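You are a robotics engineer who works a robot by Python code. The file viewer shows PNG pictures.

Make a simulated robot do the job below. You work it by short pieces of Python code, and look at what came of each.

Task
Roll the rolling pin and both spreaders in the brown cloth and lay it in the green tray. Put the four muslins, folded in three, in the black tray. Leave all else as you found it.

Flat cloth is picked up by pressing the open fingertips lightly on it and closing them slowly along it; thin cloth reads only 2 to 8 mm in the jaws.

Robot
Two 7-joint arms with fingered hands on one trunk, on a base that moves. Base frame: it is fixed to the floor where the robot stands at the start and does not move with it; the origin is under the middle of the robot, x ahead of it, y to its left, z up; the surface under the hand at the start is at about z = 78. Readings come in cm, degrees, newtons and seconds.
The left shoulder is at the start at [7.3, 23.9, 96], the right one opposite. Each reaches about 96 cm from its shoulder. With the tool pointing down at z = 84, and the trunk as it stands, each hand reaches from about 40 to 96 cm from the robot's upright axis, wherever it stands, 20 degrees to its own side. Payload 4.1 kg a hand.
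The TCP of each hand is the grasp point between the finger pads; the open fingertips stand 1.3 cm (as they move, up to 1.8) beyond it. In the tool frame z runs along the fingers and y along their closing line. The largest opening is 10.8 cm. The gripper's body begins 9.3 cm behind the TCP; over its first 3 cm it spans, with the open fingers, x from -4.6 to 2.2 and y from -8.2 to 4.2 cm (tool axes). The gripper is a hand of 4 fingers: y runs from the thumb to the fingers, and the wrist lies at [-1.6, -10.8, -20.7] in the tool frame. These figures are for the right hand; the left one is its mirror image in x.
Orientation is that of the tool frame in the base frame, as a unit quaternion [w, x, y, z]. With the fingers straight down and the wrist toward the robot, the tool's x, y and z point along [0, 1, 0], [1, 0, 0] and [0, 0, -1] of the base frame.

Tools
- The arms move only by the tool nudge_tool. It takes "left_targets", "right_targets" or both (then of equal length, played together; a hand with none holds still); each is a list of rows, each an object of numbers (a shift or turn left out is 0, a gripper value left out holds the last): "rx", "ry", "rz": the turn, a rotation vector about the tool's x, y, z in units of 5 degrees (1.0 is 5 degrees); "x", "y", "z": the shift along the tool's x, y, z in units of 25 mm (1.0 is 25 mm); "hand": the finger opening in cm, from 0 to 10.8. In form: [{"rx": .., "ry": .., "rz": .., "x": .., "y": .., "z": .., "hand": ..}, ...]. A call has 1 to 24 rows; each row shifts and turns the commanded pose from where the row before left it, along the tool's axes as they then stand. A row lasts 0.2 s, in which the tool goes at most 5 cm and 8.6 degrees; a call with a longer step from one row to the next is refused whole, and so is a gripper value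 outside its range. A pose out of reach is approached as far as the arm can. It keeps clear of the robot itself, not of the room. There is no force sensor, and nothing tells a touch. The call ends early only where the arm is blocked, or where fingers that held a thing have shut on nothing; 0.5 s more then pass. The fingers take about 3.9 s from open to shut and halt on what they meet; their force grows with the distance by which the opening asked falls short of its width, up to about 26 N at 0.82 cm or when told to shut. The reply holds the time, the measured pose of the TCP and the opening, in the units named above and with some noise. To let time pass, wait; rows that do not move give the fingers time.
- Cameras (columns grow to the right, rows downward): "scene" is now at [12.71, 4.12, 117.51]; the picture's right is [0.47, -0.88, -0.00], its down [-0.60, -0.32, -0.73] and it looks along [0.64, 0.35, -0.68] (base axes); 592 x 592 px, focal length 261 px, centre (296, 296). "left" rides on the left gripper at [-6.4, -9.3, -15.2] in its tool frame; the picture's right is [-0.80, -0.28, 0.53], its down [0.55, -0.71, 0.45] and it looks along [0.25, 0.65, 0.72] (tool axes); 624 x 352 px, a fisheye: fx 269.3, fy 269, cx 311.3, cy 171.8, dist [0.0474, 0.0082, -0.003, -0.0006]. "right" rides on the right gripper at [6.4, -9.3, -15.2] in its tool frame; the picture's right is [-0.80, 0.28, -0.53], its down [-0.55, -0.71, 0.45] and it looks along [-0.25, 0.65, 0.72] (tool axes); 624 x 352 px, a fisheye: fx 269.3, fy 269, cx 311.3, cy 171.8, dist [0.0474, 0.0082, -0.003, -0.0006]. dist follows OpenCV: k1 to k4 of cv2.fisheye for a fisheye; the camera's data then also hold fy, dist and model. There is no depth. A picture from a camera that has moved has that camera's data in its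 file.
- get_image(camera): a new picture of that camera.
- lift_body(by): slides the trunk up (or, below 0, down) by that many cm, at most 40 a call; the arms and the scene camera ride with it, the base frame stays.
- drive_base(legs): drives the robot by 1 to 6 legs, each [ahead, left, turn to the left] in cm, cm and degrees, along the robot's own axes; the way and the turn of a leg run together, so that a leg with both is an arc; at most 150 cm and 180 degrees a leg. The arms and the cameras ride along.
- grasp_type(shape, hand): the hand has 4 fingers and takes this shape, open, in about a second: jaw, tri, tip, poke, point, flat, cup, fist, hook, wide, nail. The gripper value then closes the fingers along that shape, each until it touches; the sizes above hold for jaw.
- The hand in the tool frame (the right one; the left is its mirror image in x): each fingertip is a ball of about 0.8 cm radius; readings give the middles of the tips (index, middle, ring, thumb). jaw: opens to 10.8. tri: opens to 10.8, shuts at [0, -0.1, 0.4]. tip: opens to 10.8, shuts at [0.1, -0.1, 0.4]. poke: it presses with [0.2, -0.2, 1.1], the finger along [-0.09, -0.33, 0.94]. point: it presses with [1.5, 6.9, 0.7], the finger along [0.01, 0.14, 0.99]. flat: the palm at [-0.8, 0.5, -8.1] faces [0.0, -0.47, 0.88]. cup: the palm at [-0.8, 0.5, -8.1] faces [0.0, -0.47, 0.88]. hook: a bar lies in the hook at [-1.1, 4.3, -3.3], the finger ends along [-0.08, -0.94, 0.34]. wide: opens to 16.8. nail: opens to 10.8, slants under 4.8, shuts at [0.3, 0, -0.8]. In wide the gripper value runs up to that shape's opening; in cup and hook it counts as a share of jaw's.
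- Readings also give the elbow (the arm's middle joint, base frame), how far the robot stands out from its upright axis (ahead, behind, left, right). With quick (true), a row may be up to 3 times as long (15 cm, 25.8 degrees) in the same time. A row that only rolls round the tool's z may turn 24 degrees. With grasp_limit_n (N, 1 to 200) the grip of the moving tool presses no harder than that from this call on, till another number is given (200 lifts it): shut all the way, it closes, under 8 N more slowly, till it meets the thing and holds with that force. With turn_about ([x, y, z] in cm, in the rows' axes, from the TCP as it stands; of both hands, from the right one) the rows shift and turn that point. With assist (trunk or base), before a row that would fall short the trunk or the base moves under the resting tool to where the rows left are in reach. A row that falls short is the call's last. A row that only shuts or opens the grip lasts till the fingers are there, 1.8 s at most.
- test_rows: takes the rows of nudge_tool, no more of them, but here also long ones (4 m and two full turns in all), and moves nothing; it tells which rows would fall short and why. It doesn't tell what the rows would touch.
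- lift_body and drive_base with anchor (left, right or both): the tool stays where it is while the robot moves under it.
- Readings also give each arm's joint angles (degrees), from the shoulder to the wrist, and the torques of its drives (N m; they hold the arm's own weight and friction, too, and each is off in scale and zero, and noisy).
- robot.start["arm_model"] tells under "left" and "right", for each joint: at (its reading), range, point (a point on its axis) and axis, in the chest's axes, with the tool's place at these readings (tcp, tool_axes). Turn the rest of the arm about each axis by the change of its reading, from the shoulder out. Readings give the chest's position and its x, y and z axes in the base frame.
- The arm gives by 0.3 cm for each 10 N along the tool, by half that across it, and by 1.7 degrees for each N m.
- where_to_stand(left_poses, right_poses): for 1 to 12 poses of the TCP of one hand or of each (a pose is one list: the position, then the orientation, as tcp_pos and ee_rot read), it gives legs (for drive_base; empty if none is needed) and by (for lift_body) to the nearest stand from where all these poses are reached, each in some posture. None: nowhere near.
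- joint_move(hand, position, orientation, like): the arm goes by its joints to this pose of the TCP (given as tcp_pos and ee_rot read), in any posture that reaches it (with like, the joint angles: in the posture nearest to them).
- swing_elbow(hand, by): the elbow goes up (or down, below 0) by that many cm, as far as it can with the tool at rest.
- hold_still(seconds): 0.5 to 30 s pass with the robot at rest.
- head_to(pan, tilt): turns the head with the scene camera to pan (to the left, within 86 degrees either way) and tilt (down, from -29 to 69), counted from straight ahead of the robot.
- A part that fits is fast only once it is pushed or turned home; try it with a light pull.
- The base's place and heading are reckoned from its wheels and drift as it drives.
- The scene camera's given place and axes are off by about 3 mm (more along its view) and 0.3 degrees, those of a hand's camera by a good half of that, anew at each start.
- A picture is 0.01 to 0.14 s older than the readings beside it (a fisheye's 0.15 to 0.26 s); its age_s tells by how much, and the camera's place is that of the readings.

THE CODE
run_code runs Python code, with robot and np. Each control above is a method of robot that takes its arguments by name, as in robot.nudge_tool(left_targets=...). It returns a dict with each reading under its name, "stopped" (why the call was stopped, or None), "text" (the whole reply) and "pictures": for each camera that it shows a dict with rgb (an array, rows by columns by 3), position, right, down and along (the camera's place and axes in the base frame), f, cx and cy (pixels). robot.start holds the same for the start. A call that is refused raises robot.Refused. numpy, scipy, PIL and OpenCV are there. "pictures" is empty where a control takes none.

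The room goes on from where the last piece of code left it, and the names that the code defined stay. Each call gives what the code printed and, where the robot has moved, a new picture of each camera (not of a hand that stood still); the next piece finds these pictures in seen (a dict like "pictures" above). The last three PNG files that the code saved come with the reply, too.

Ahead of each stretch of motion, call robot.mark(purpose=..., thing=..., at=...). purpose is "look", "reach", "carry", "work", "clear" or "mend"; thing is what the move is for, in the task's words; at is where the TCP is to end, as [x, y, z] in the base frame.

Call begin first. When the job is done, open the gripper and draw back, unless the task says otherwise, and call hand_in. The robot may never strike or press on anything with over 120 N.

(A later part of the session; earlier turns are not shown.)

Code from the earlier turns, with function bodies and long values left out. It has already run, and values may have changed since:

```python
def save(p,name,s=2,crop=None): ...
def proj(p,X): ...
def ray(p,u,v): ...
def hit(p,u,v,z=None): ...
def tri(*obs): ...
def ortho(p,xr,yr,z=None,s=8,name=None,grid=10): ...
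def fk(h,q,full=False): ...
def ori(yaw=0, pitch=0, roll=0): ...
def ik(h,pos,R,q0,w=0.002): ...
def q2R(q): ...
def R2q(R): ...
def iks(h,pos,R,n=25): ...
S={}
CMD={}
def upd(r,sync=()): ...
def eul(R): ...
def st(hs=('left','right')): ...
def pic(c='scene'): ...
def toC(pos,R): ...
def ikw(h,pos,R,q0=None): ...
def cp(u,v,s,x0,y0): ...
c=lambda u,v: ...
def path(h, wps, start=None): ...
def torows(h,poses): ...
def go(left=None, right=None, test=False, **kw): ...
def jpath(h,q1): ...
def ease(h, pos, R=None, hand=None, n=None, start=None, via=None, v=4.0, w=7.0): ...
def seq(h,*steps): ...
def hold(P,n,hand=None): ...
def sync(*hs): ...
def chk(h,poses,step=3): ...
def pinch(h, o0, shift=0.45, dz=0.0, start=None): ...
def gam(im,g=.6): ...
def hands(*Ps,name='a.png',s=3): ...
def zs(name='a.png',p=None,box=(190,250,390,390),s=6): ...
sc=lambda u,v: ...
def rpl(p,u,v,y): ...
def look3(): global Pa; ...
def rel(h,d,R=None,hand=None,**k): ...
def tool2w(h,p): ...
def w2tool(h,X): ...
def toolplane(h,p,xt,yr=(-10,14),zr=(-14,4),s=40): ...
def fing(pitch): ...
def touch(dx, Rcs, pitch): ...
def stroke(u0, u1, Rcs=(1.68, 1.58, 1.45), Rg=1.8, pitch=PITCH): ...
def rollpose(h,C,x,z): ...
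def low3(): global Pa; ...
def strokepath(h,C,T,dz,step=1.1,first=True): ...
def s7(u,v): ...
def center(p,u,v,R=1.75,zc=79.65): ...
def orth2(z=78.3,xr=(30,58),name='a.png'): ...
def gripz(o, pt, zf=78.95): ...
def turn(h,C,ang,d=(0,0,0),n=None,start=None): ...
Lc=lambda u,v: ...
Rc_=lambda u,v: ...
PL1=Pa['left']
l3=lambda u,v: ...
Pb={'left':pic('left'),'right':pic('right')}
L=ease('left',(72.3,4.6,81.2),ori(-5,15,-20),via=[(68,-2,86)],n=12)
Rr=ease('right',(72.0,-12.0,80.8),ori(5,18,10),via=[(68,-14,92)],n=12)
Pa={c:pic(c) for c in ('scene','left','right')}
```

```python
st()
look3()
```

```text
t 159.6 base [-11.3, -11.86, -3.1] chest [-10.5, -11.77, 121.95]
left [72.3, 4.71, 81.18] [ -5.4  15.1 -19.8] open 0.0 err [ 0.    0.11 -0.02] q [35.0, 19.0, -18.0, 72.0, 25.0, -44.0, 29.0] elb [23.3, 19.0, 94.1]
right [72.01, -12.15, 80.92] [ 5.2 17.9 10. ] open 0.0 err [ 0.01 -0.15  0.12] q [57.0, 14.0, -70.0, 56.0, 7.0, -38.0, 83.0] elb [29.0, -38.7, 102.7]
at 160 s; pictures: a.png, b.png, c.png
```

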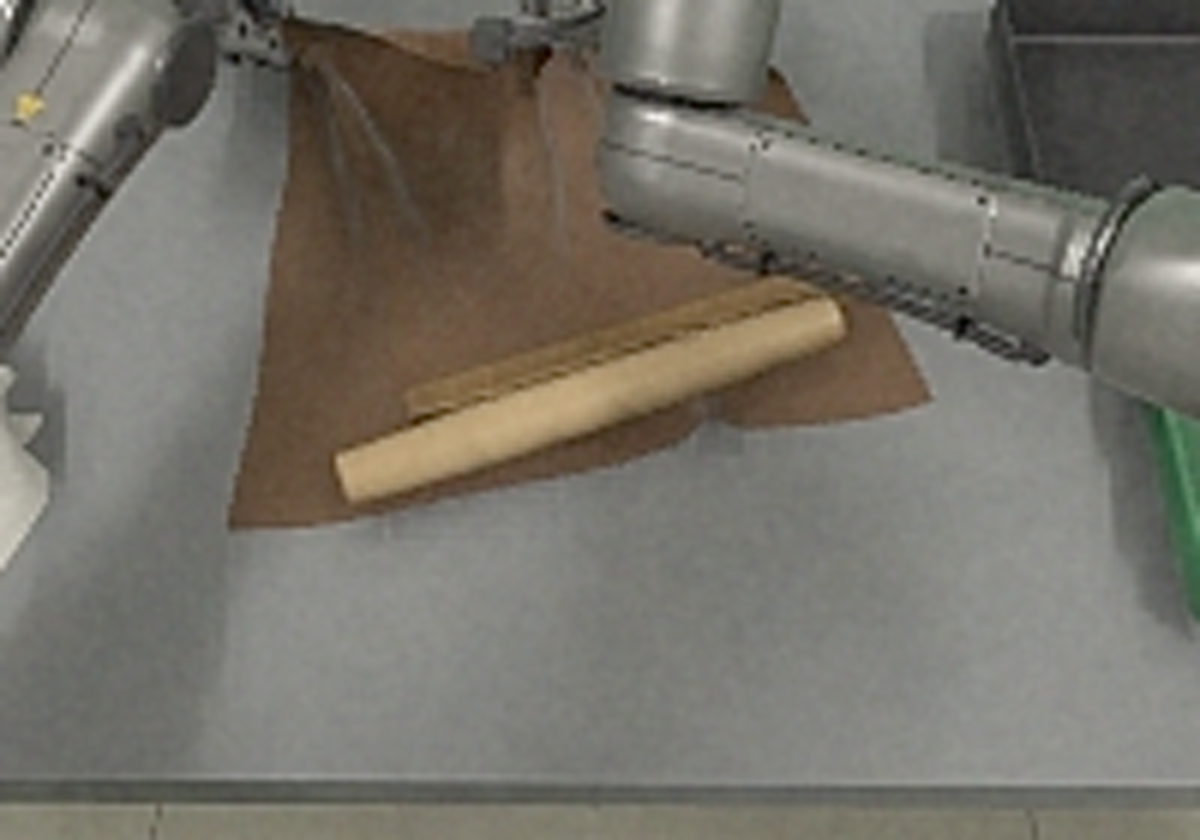

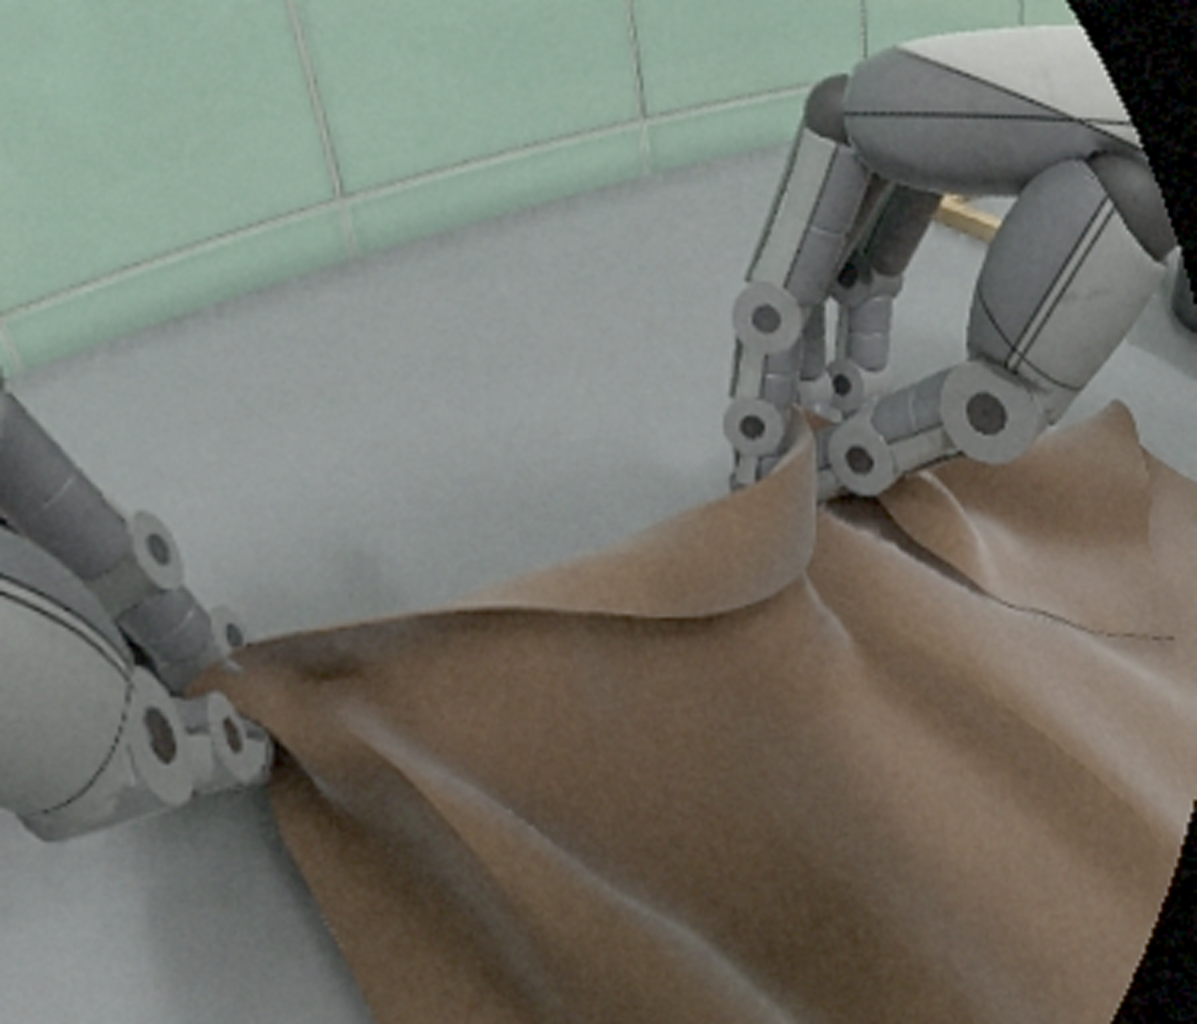

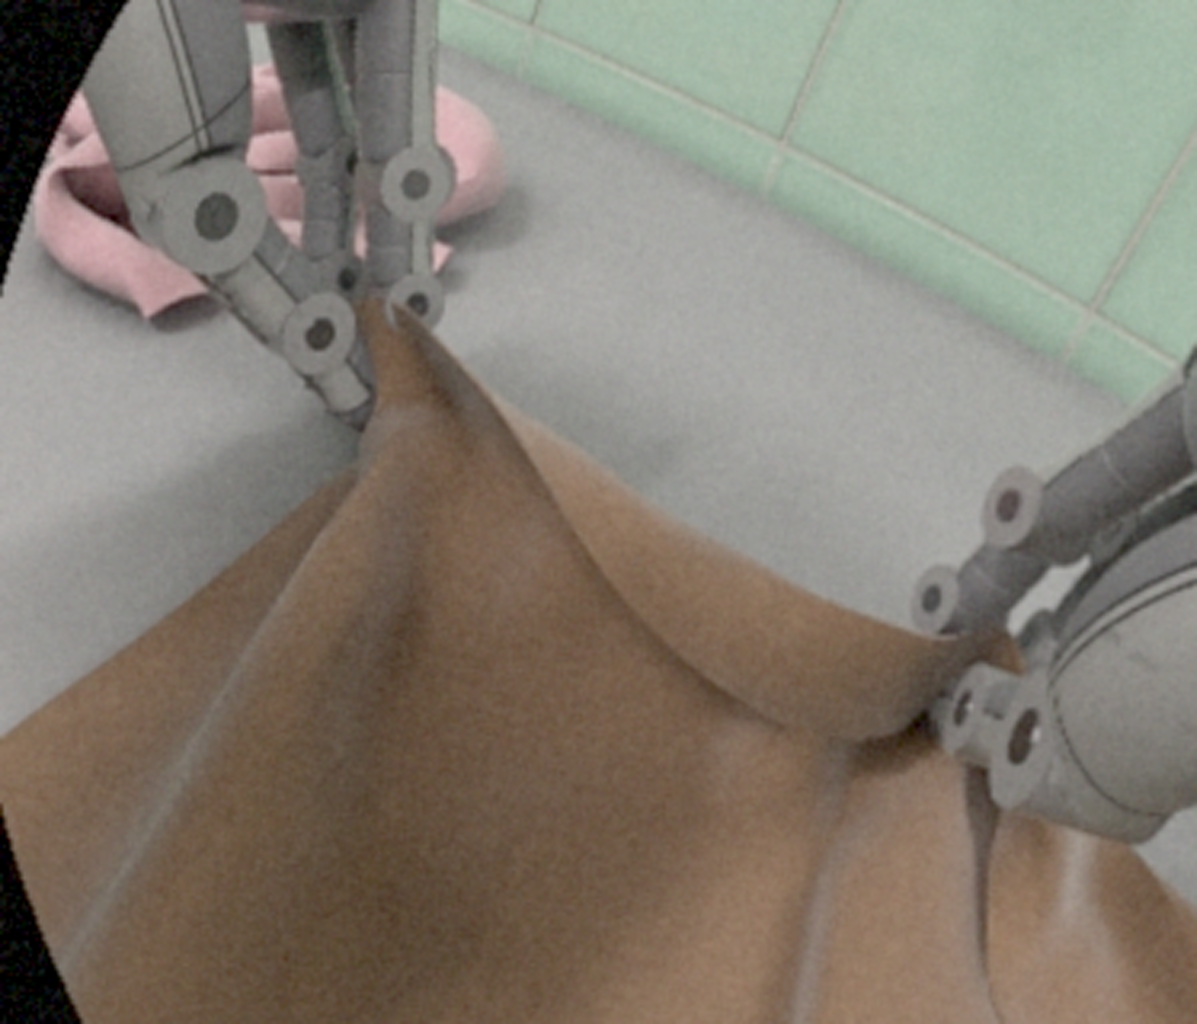

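```python
p=Pa['scene']
ortho(p,(28,80),(-36,14),z=78.2,s=16,name='a.png',grid=5)
for nm,(u,v),z in (('pinL',(345,478),79.5),('pinR',(836,315),79.5),('NL',(229,527),78.1),('NR',(933,399),78.1),('stL',(408,400),78.5),('stR',(800,283),78.5),('mid',(560,480),78.1)):
    print(nm,hit(p,*sc(u,v),z).round(1))
PL=seq('left',rel('left',(0.5,0,0),hand=3,n=2),rel('left',(1,0,5),hand=4),dict(pos=(42,7,88),R=ori(5,0,-10),hand=4,via=[(60,7,92)]))
PR=seq('right',rel('right',(0.5,0,0),hand=3,n=2),rel('right',(1,0,5),hand=4),dict(pos=(46,-14,88),R=ori(15,0,0),hand=5,via=[(60,-14,92)]))
chk('left',PL+[(np.array([42,5,79.3]),ori(5,0,0),0)]); chk('right',PR+[(np.array([46,-14,79.5]),ori(15,0,0),0)])
print(robot.start['text'][:1500])
```

```text
pinL [42.8 -0.6 79.5]
pinR [ 51.4 -25.1  79.5]
NL [41.3  4.9 78.1]
NR [ 46.9 -29.6  78.1]
stL [47.9 -3.3 78.5]
stR [ 54.5 -23.7  78.5]
mid [ 43.1 -10.7  78.1]
left [73.  5. 84.] [37.0, 19.0, -17.0, 72.0, 25.0, -47.0, 29.0] 0.0 [25. 19. 95.]
left [68.  5. 88.] [33.0, 22.0, -16.0, 88.0, 22.0, -61.0, 35.0] 0.0 [22. 21. 94.]
left [58.  6. 90.] [24.0, 24.0, -16.0, 110.0, 18.0, -78.0, 41.0] 0.0 [17. 24. 91.]
left [47.  7. 89.] [14.0, 24.0, -19.0, 127.0, 14.0, -92.0, 45.0] 0.0 [11. 25. 89.]
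left [42.  5. 79.] [8.0, 22.0, -33.0, 122.0, -5.0, -90.0, 47.0] 0.0 [ 6. 24. 86.]
right [ 72. -12.  81.] [58.0, 13.0, -70.0, 52.0, 8.0, -36.0, 83.0] 0.0 [ 29. -38. 103.]
right [ 71. -12.  87.] [61.0, 18.0, -70.0, 66.0, 14.0, -45.0, 79.0] 0.0 [ 31. -41. 105.]
right [ 61. -13.  89.] [60.0, 29.0, -72.0, 93.0, 21.0, -63.0, 77.0] 0.0 [ 30. -48. 107.]
right [ 51. -14.  89.] [59.0, 34.0, -74.0, 112.0, 25.0, -75.0, 78.0] 0.0 [ 29. -51. 107.]
right [ 46. -14.  80.] [51.0, 32.0, -81.0, 109.0, 18.0, -73.0, 79.0] 0.0 [ 26. -51. 102.]
clock: 0.0
left_tcp_pos: [47.67, 47.7, 94.13]
left_ee_rot: [0.0, 0.707, 0.707, -0.001]
left_opening: 10.75
left_shape: jaw
left_fingertips: [[-0.93, 6.03, 0.4], [1.02, 6.13, 0.38], [2.76, 6.21, 0.05], [0.77, -6.09, 0.29]]
left_joint angles: [7.6, 85.6, 28.8, 128.7, 85.4, -92.3, 38.4]
left_joint torques: [7.52, 17.7, 6.58, -1.23, -1.19, 0.75, 0.11]
left_elbow: [11.7, 62.1, 95.0]
right_tcp_pos: [63.41, -2.26, 101.39]
right_ee_rot: [0.0, 0.707, 0.708, -0.001]
right_opening: 10.79
right_shape: jaw
right_fingertips: [[0.89, 6.09, 0.41], [-0.98, 6.12, 0.41], [-2.8, 6.17, 0.02], [-0.69, -6.11, 0.22]]
right_joint angles: [109.7, 46.6, -69.2, 84.5, -98.9, 88.6, -118.1]
right_joint torques: [19.7, 5.43, 7.22, -4.93, 0.2, -0.11, -0.05]
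right_elbow: [41.4, -34.8, 115.7]
trunk travel left (down, up): [-46.6, 47.4]
robot x, y, heading: [0.02, 0.06, -0.2]
stands out: [72.0, 29.0, 70.0, 42.0]
chest position: [0.33, 0.16, 95.92]
chest axes: [[1.0, 0.0, -0.0034], [0.0, 1.0, -0.0017], [0.0034, 0.0017, 1.0]]
head pan, tilt: [28.2, 42.8]
at 160 s; pictures: a.png
```

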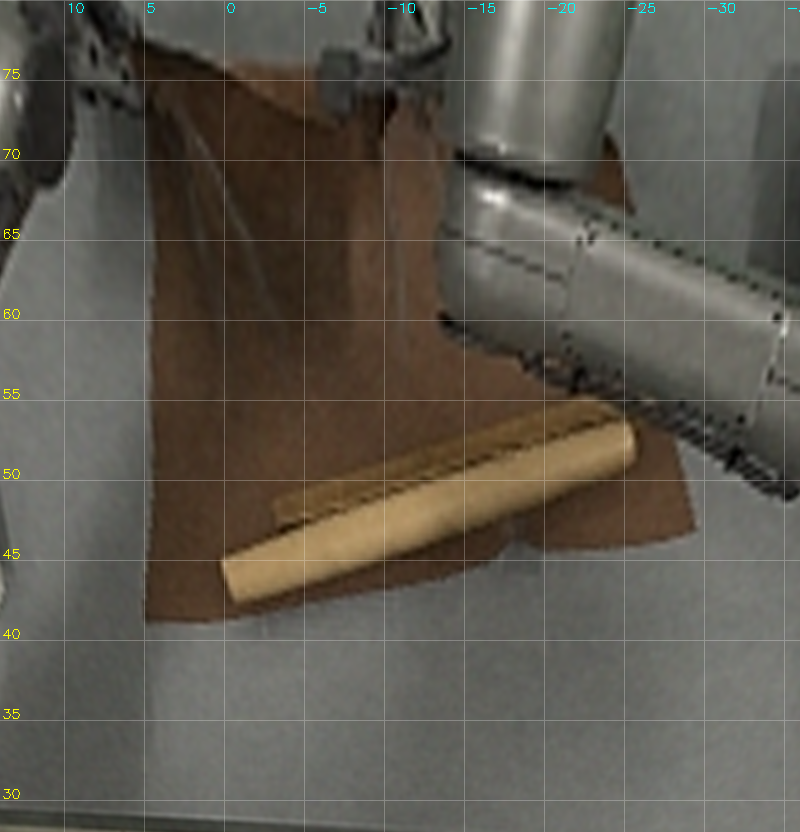

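```python
robot.mark(purpose='reach',thing='rolling pin',at=[47,-13,86])
PL=seq('left',rel('left',(0.7,0,-0.3),hand=2.5,n=3),rel('left',(1.5,0,5),hand=4),dict(pos=(45,6,86),R=ori(5,0,-10),hand=4,via=[(58,7,91)]))
PR=seq('right',rel('right',(0.7,0,-0.3),hand=2.5,n=3),rel('right',(1.5,0,5),hand=4),dict(pos=(47.5,-13,86),R=ori(19,0,0),hand=5,via=[(60,-13,91)]))
go(PL,PR); st(); look3()
```

```text
t 163.1 base [-11.29, -11.86, -3.1] chest [-10.68, -11.8, 121.91]
left [45.04, 6.09, 85.98] [ 4.7  0.4 -9.9] open 4.07 err [ 0.04  0.09 -0.02] q [12.0, 23.0, -23.0, 127.0, 9.0, -92.0, 46.0] elb [8.8, 24.4, 87.5]
right [47.44, -13.16, 86.07] [19.1 -0.1  0.1] open 4.85 err [-0.06 -0.16  0.07] q [57.0, 34.0, -77.0, 114.0, 26.0, -75.0, 74.0] elb [27.7, -50.9, 106.4]
at 163 s; pictures: scene, right, left, a.png, b.png, c.png
```

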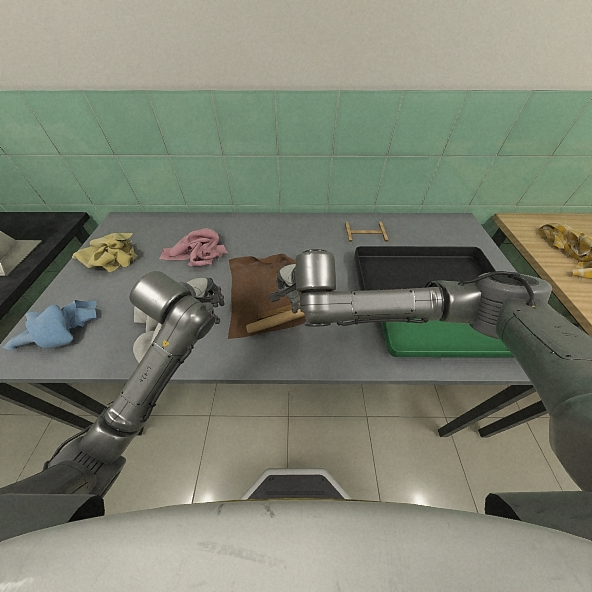

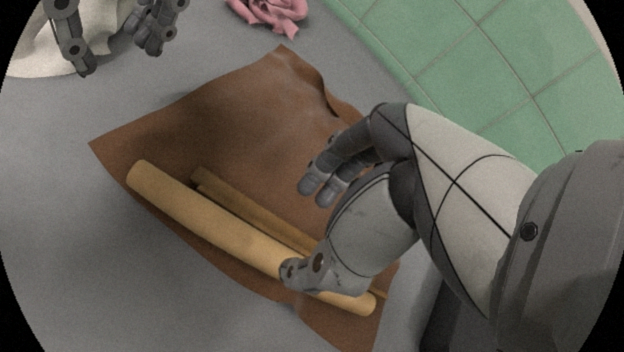

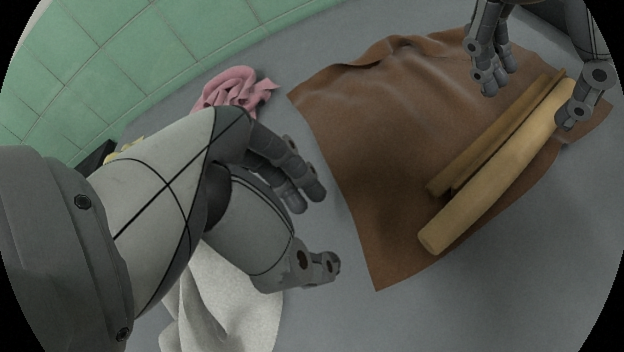

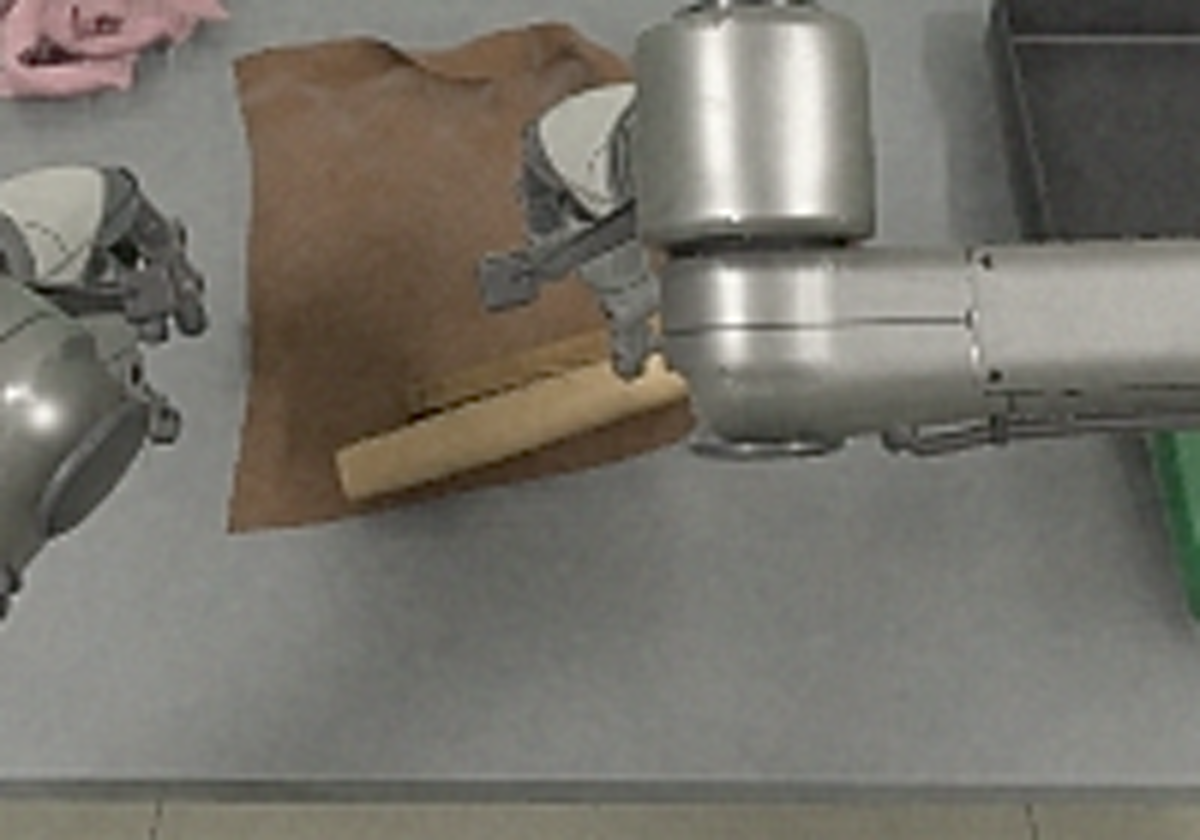

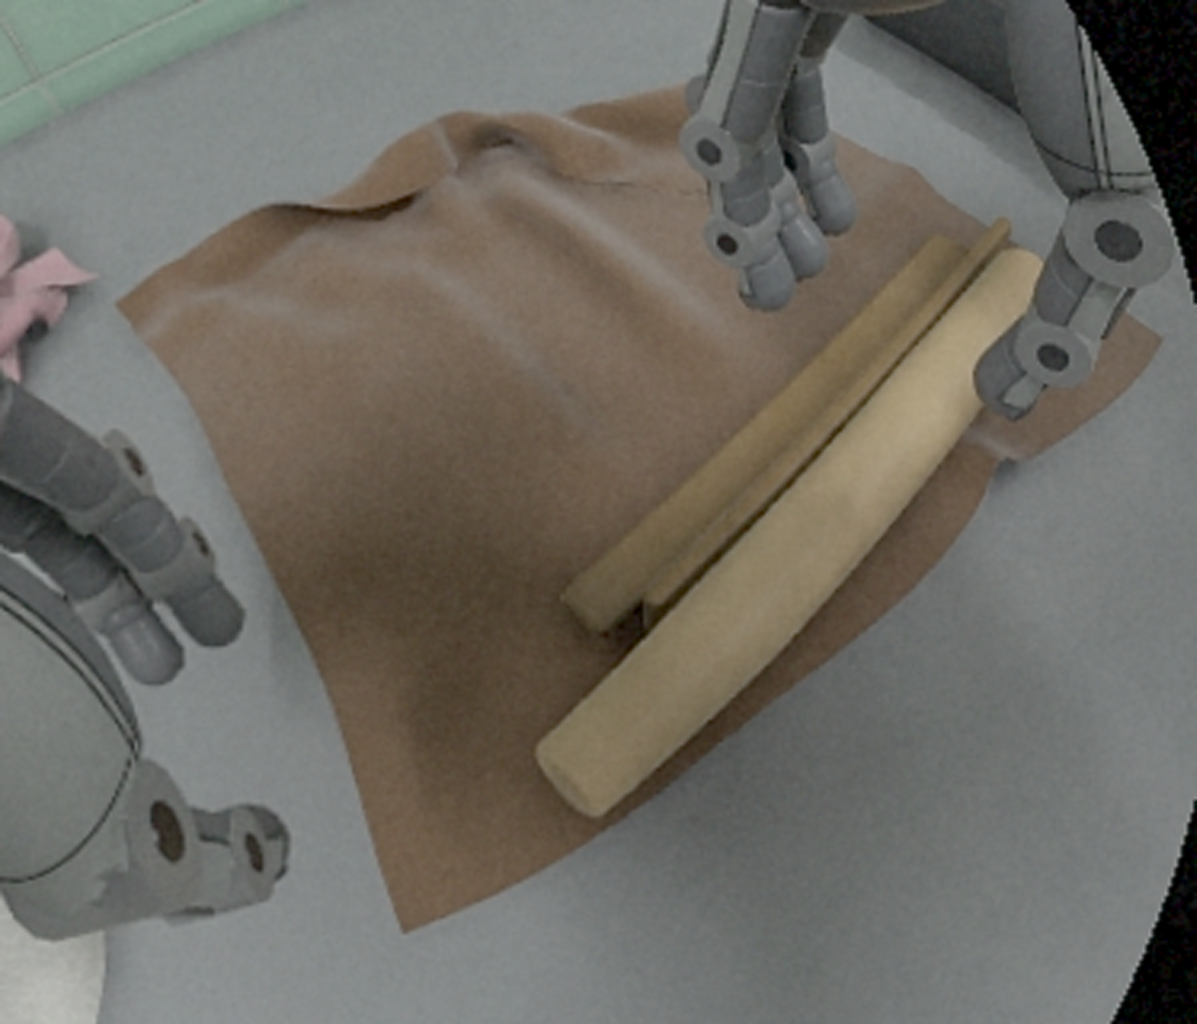

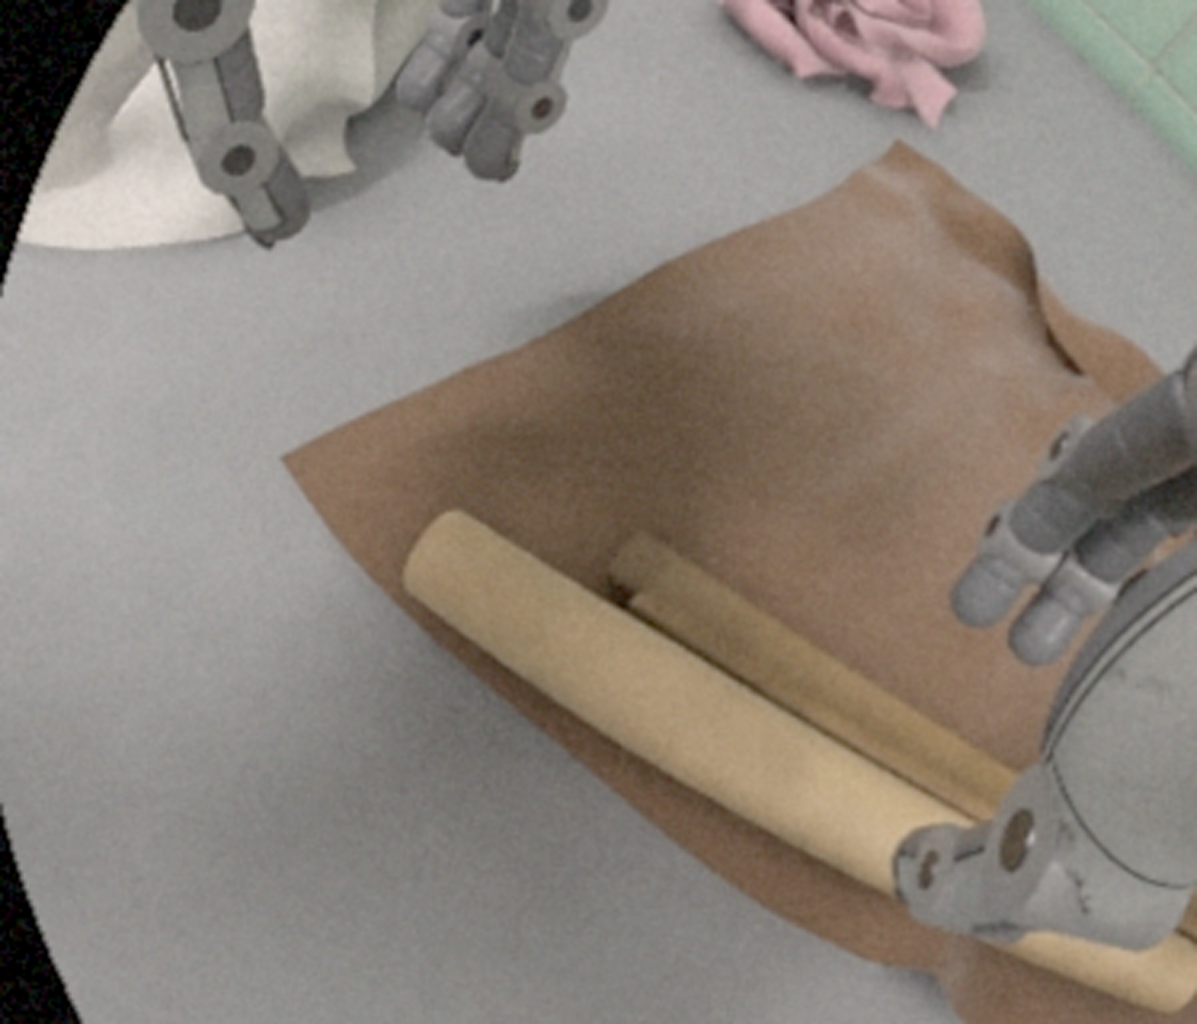

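```python
orth2(z=78.5,xr=(38,62))
L,Rr=Pa['left'],Pa['right']
cl=lambda u,v: cp(u,v,3.2,250,0); cr=lambda u,v: cp(u,v,3.2,0,0)
print('pinL',tri((L,*cl(568,782)),(Rr,*cr(428,545))))
print('flat far-left',tri((L,*cl(562,598)),(Rr,*cr(640,532))))
print('edge-on top left',tri((L,*cl(646,600)),(Rr,*cr(632,598))))
print('NL',tri((L,*cl(403,933)),(Rr,*cr(282,459))))
print('FL',tri((L,*cl(117,303)),(Rr,*cr(898,140))))
save(gam(Rr['rgb']),'b.png',7,(280,230,430,352))
save(gam(L['rgb']),'c.png',7,(480,10,624,160))
```

```text
pinL (array([42.51, -0.92, 80.09]), [0.26, 0.26])
flat far-left (array([48.18, -3.31, 78.83]), [0.25, 0.25])
edge-on top left (array([46.2 , -5.11, 80.14]), [0.36, 0.36])
NL (array([40.86,  4.58, 78.08]), [0.28, 0.28])
FL (array([71.45,  7.39, 79.65]), [0.34, 0.34])
at 163 s; pictures: a.png, b.png, c.png
```

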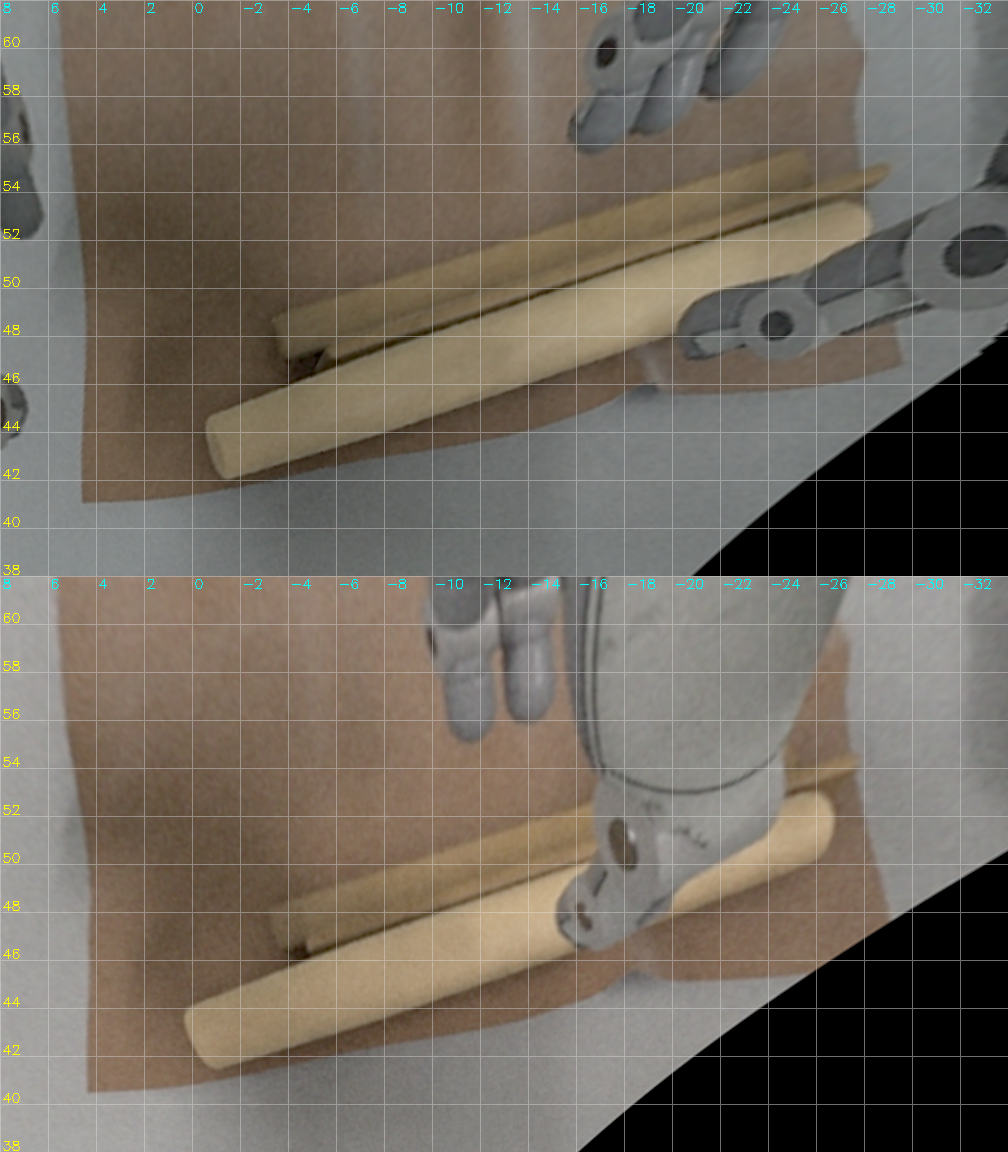

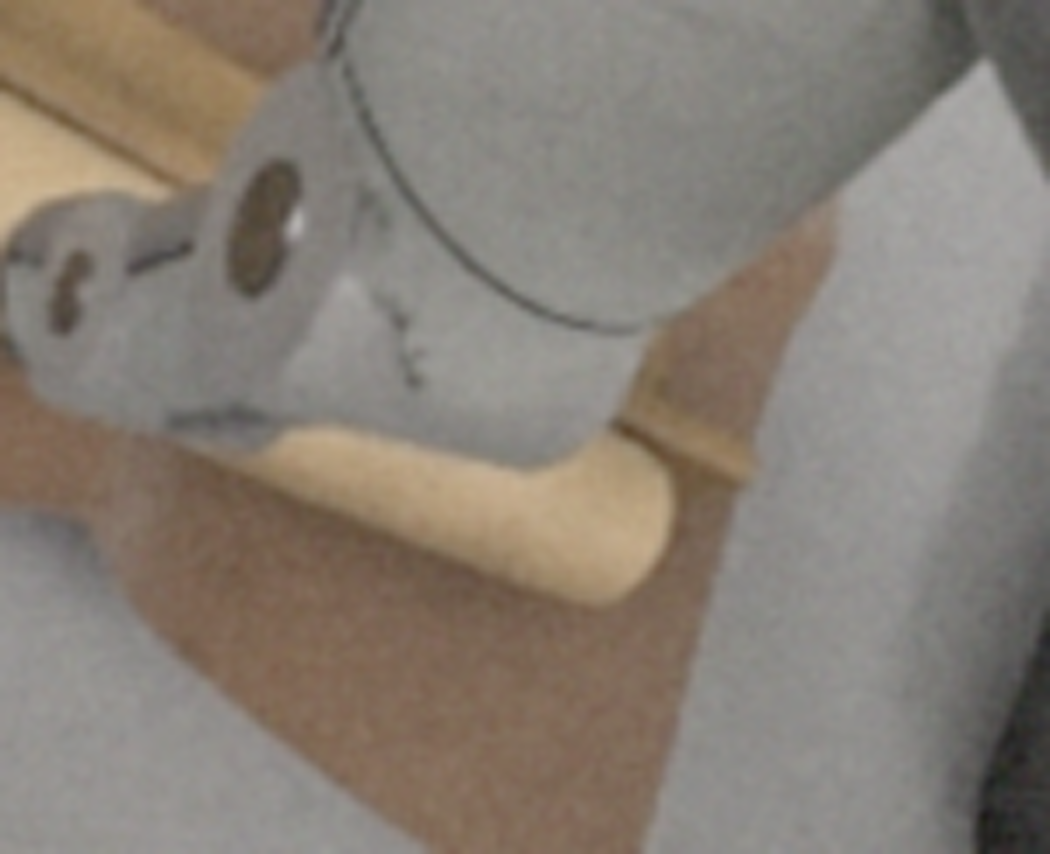

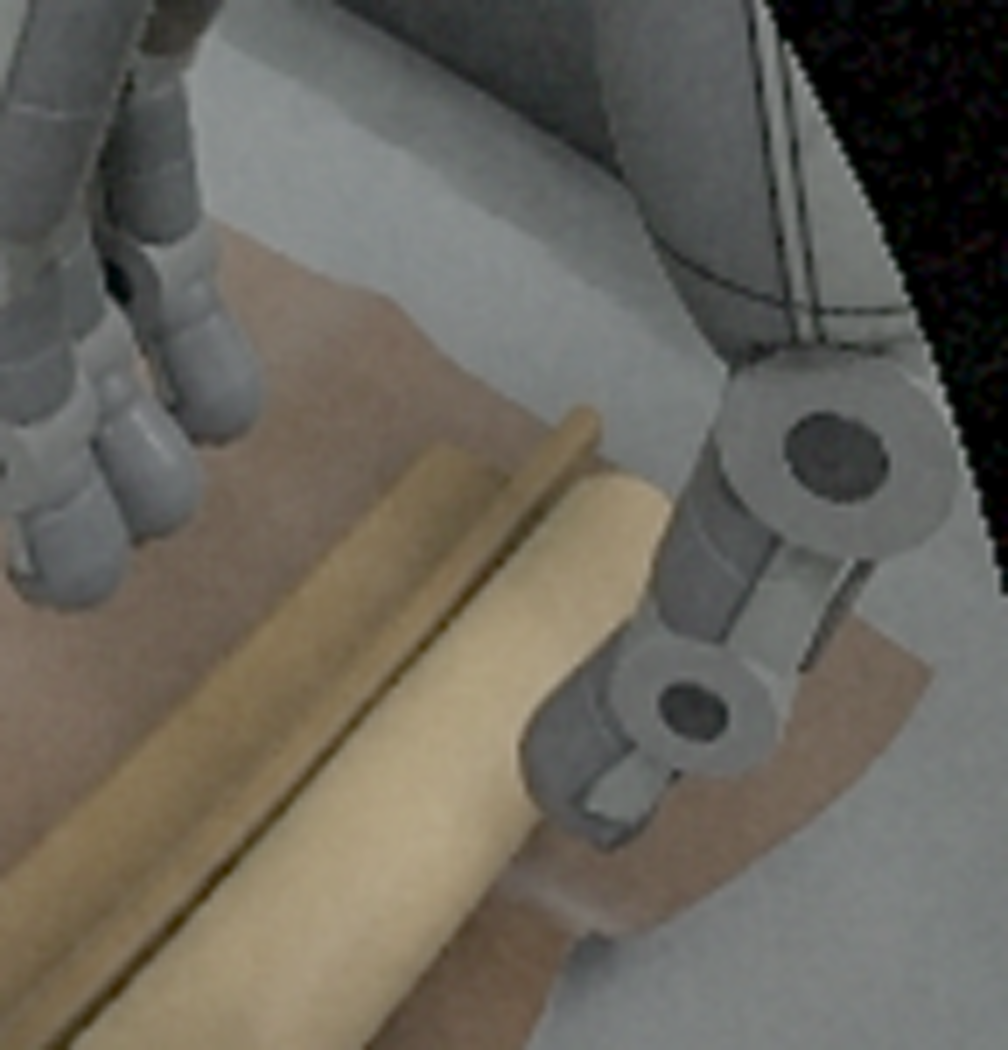

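```python
robot.mark(purpose='reach',thing='rolling pin',at=[47.25,-13.1,80.15])
PR=seq('right',dict(pos=(47.25,-13.1,80.15),R=ori(19,0,0),hand=5,n=4))
go(right=PR)
go(right=hold([(CMD['right'][0],CMD['right'][1],0)],1),grasp_limit_n=10)
st(['right']); print(S['right_fingertips']); look3()
```

```text
t 170.2 base [-11.3, -11.86, -3.1] chest [-10.68, -11.8, 122.0]
right [47.22, -13.27, 80.26] [19.1 -0.1  0.1] open 3.15 err [-0.03 -0.17  0.11] q [53.0, 32.0, -80.0, 108.0, 20.0, -69.0, 74.0] elb [26.1, -50.5, 103.3]
[[0.89, 2.23, 0.38], [-0.97, 2.22, 0.46], [-2.87, 2.21, -0.02], [-0.21, -2.53, 0.27]]
at 171 s; pictures: scene, right, a.png, b.png, c.png
```

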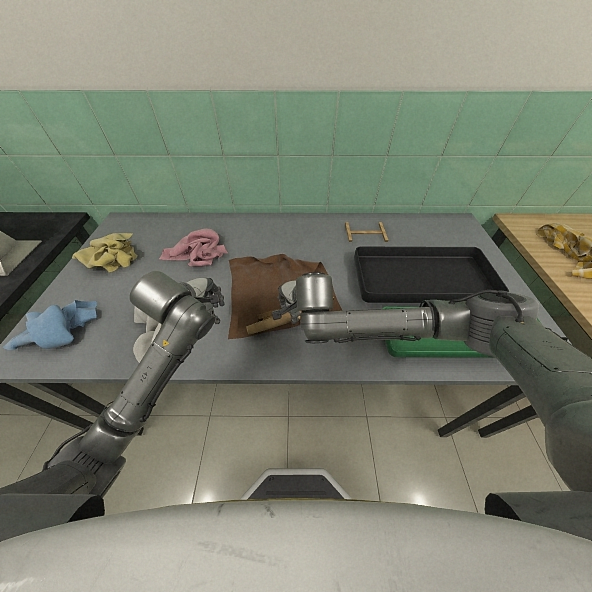

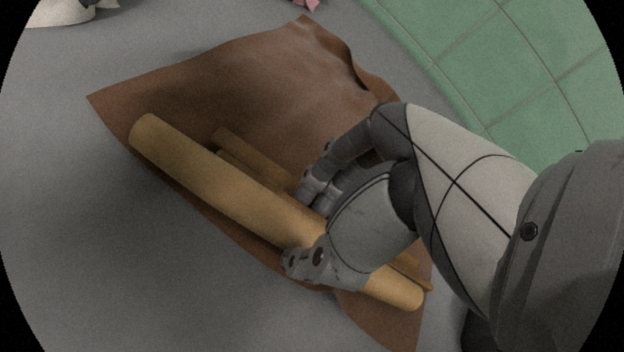

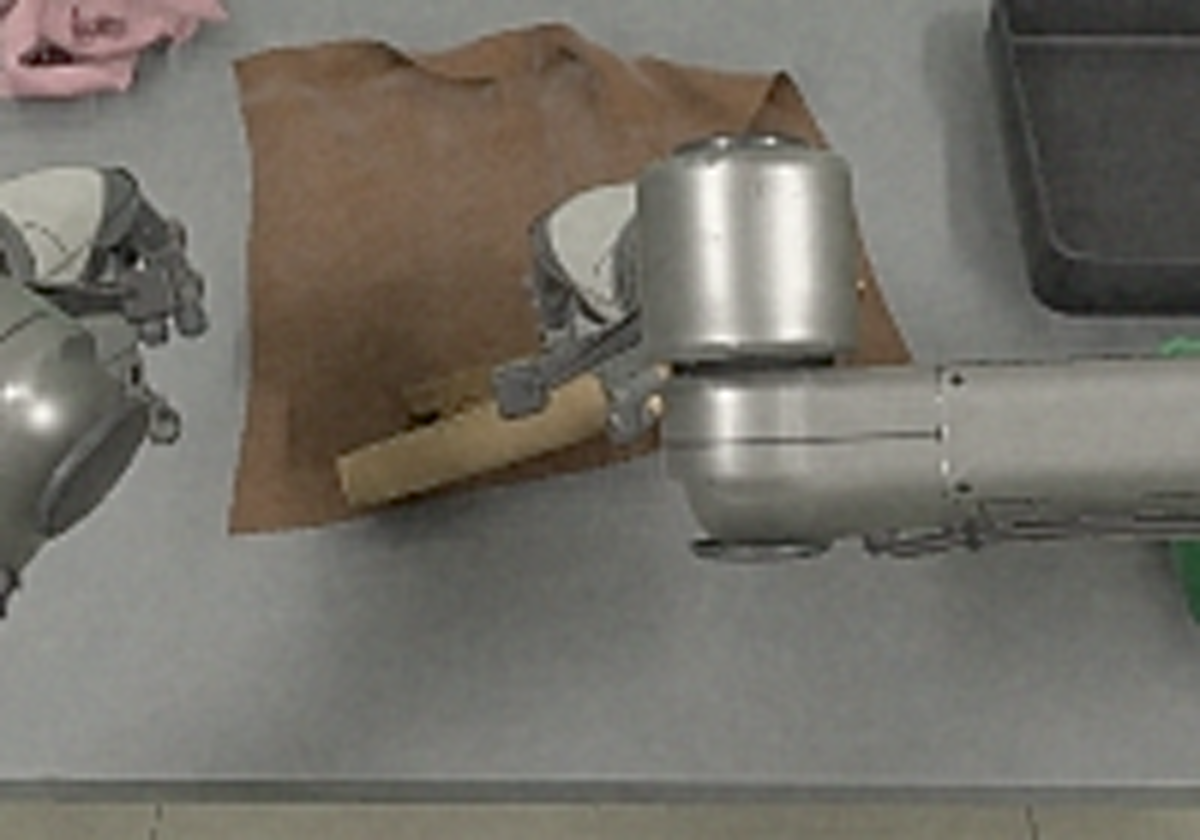

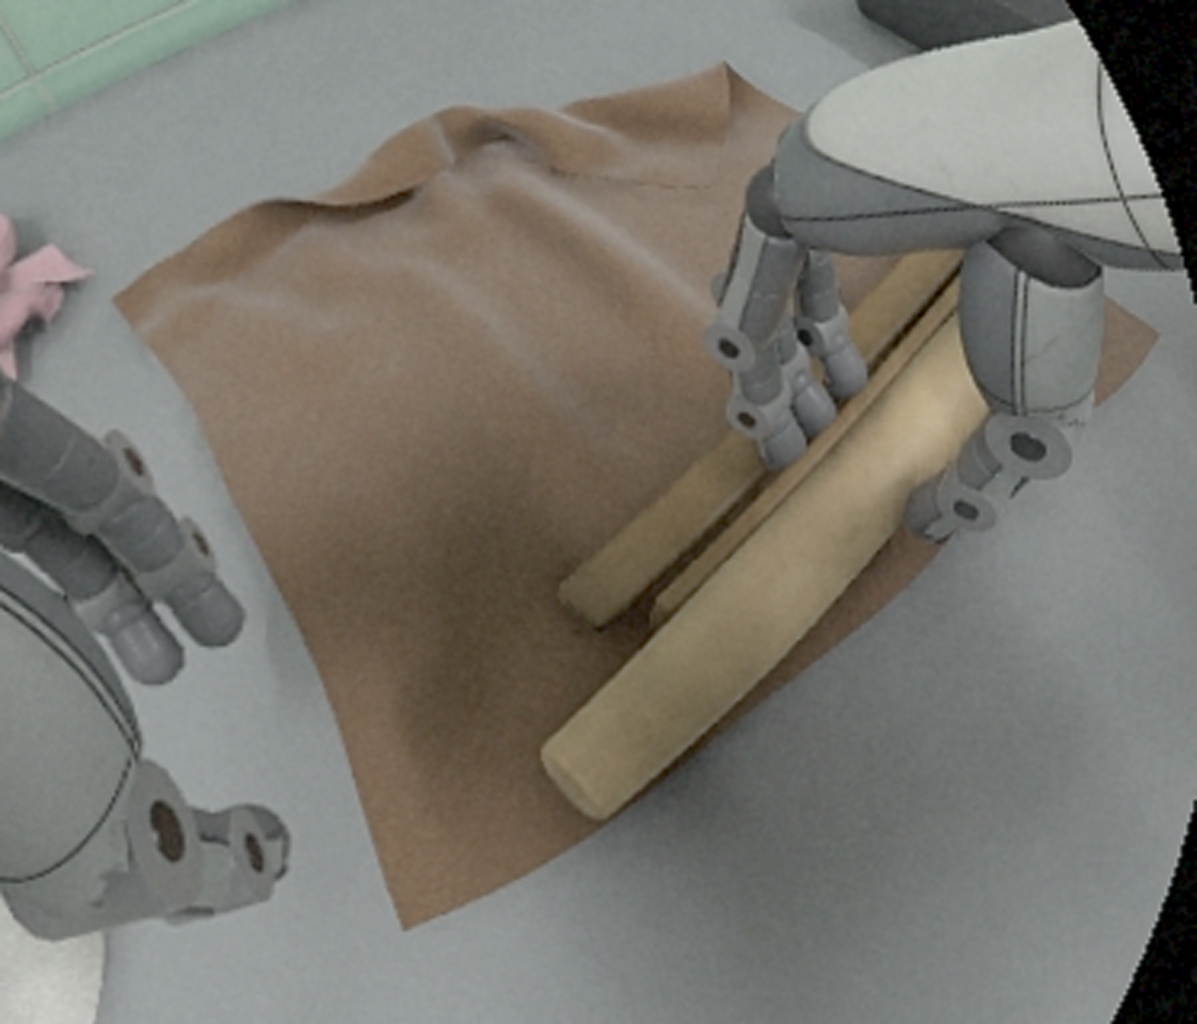

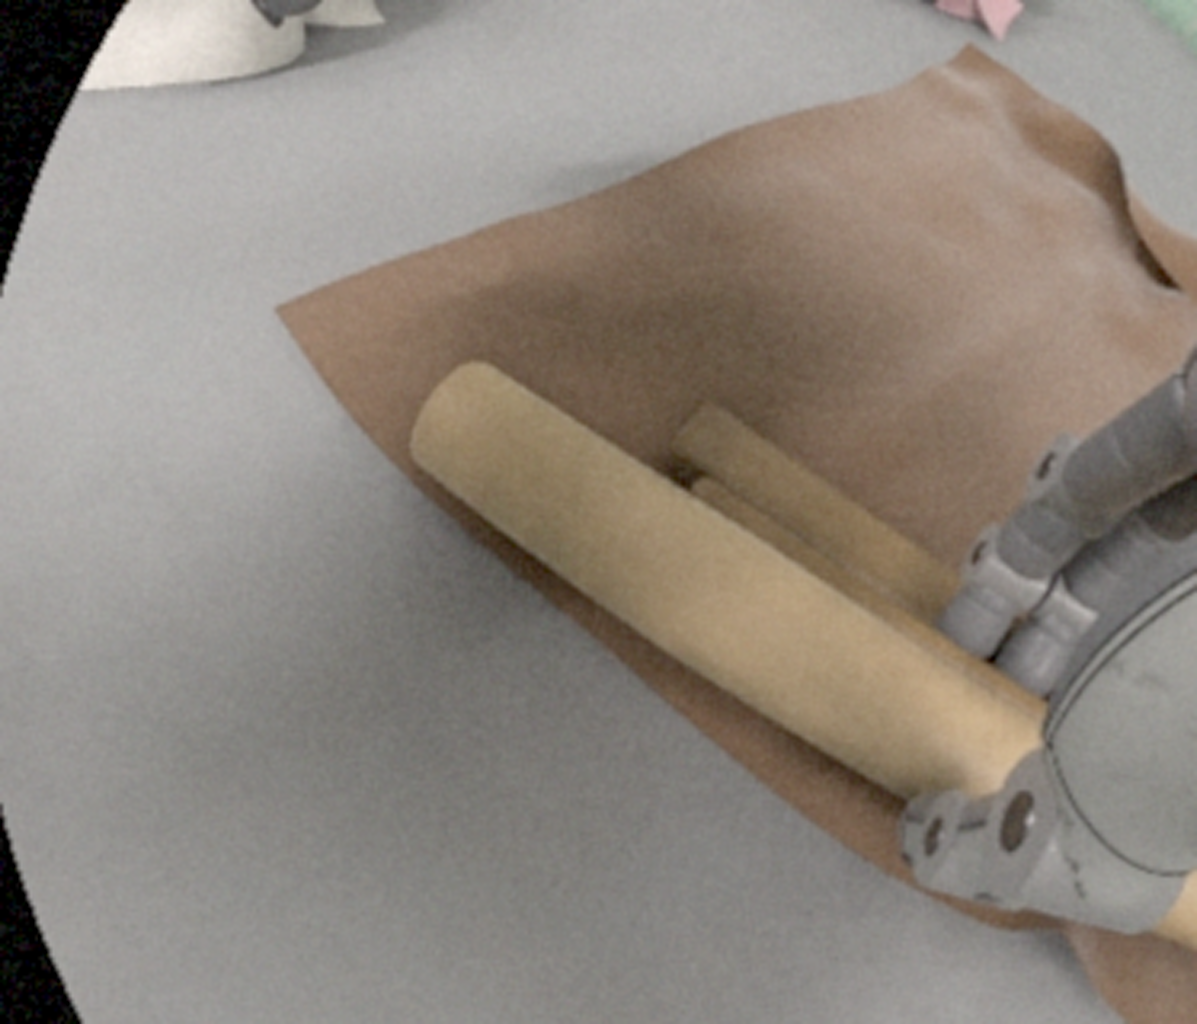

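```python
robot.mark(purpose='carry',thing='rolling pin and spreaders',at=[55,-9,80.2])
PR=seq('right',rel('right',(0,0,0.3),n=1),dict(pos=(51.0,-11.1,80.45),R=ori(14.5,0,0),n=6))
go(right=PR)
st(['right']); look3()
```

```text
t 172.7 base [-11.3, -11.86, -3.1] chest [-10.64, -11.78, 122.0]
right [50.98, -11.22, 80.54] [14.5 -0.1 -0.1] open 3.0 err [-0.02 -0.12  0.09] q [55.0, 26.0, -78.0, 100.0, 22.0, -70.0, 75.0] elb [27.6, -46.9, 103.4]
at 173 s; pictures: scene, right, a.png, b.png, c.png
```

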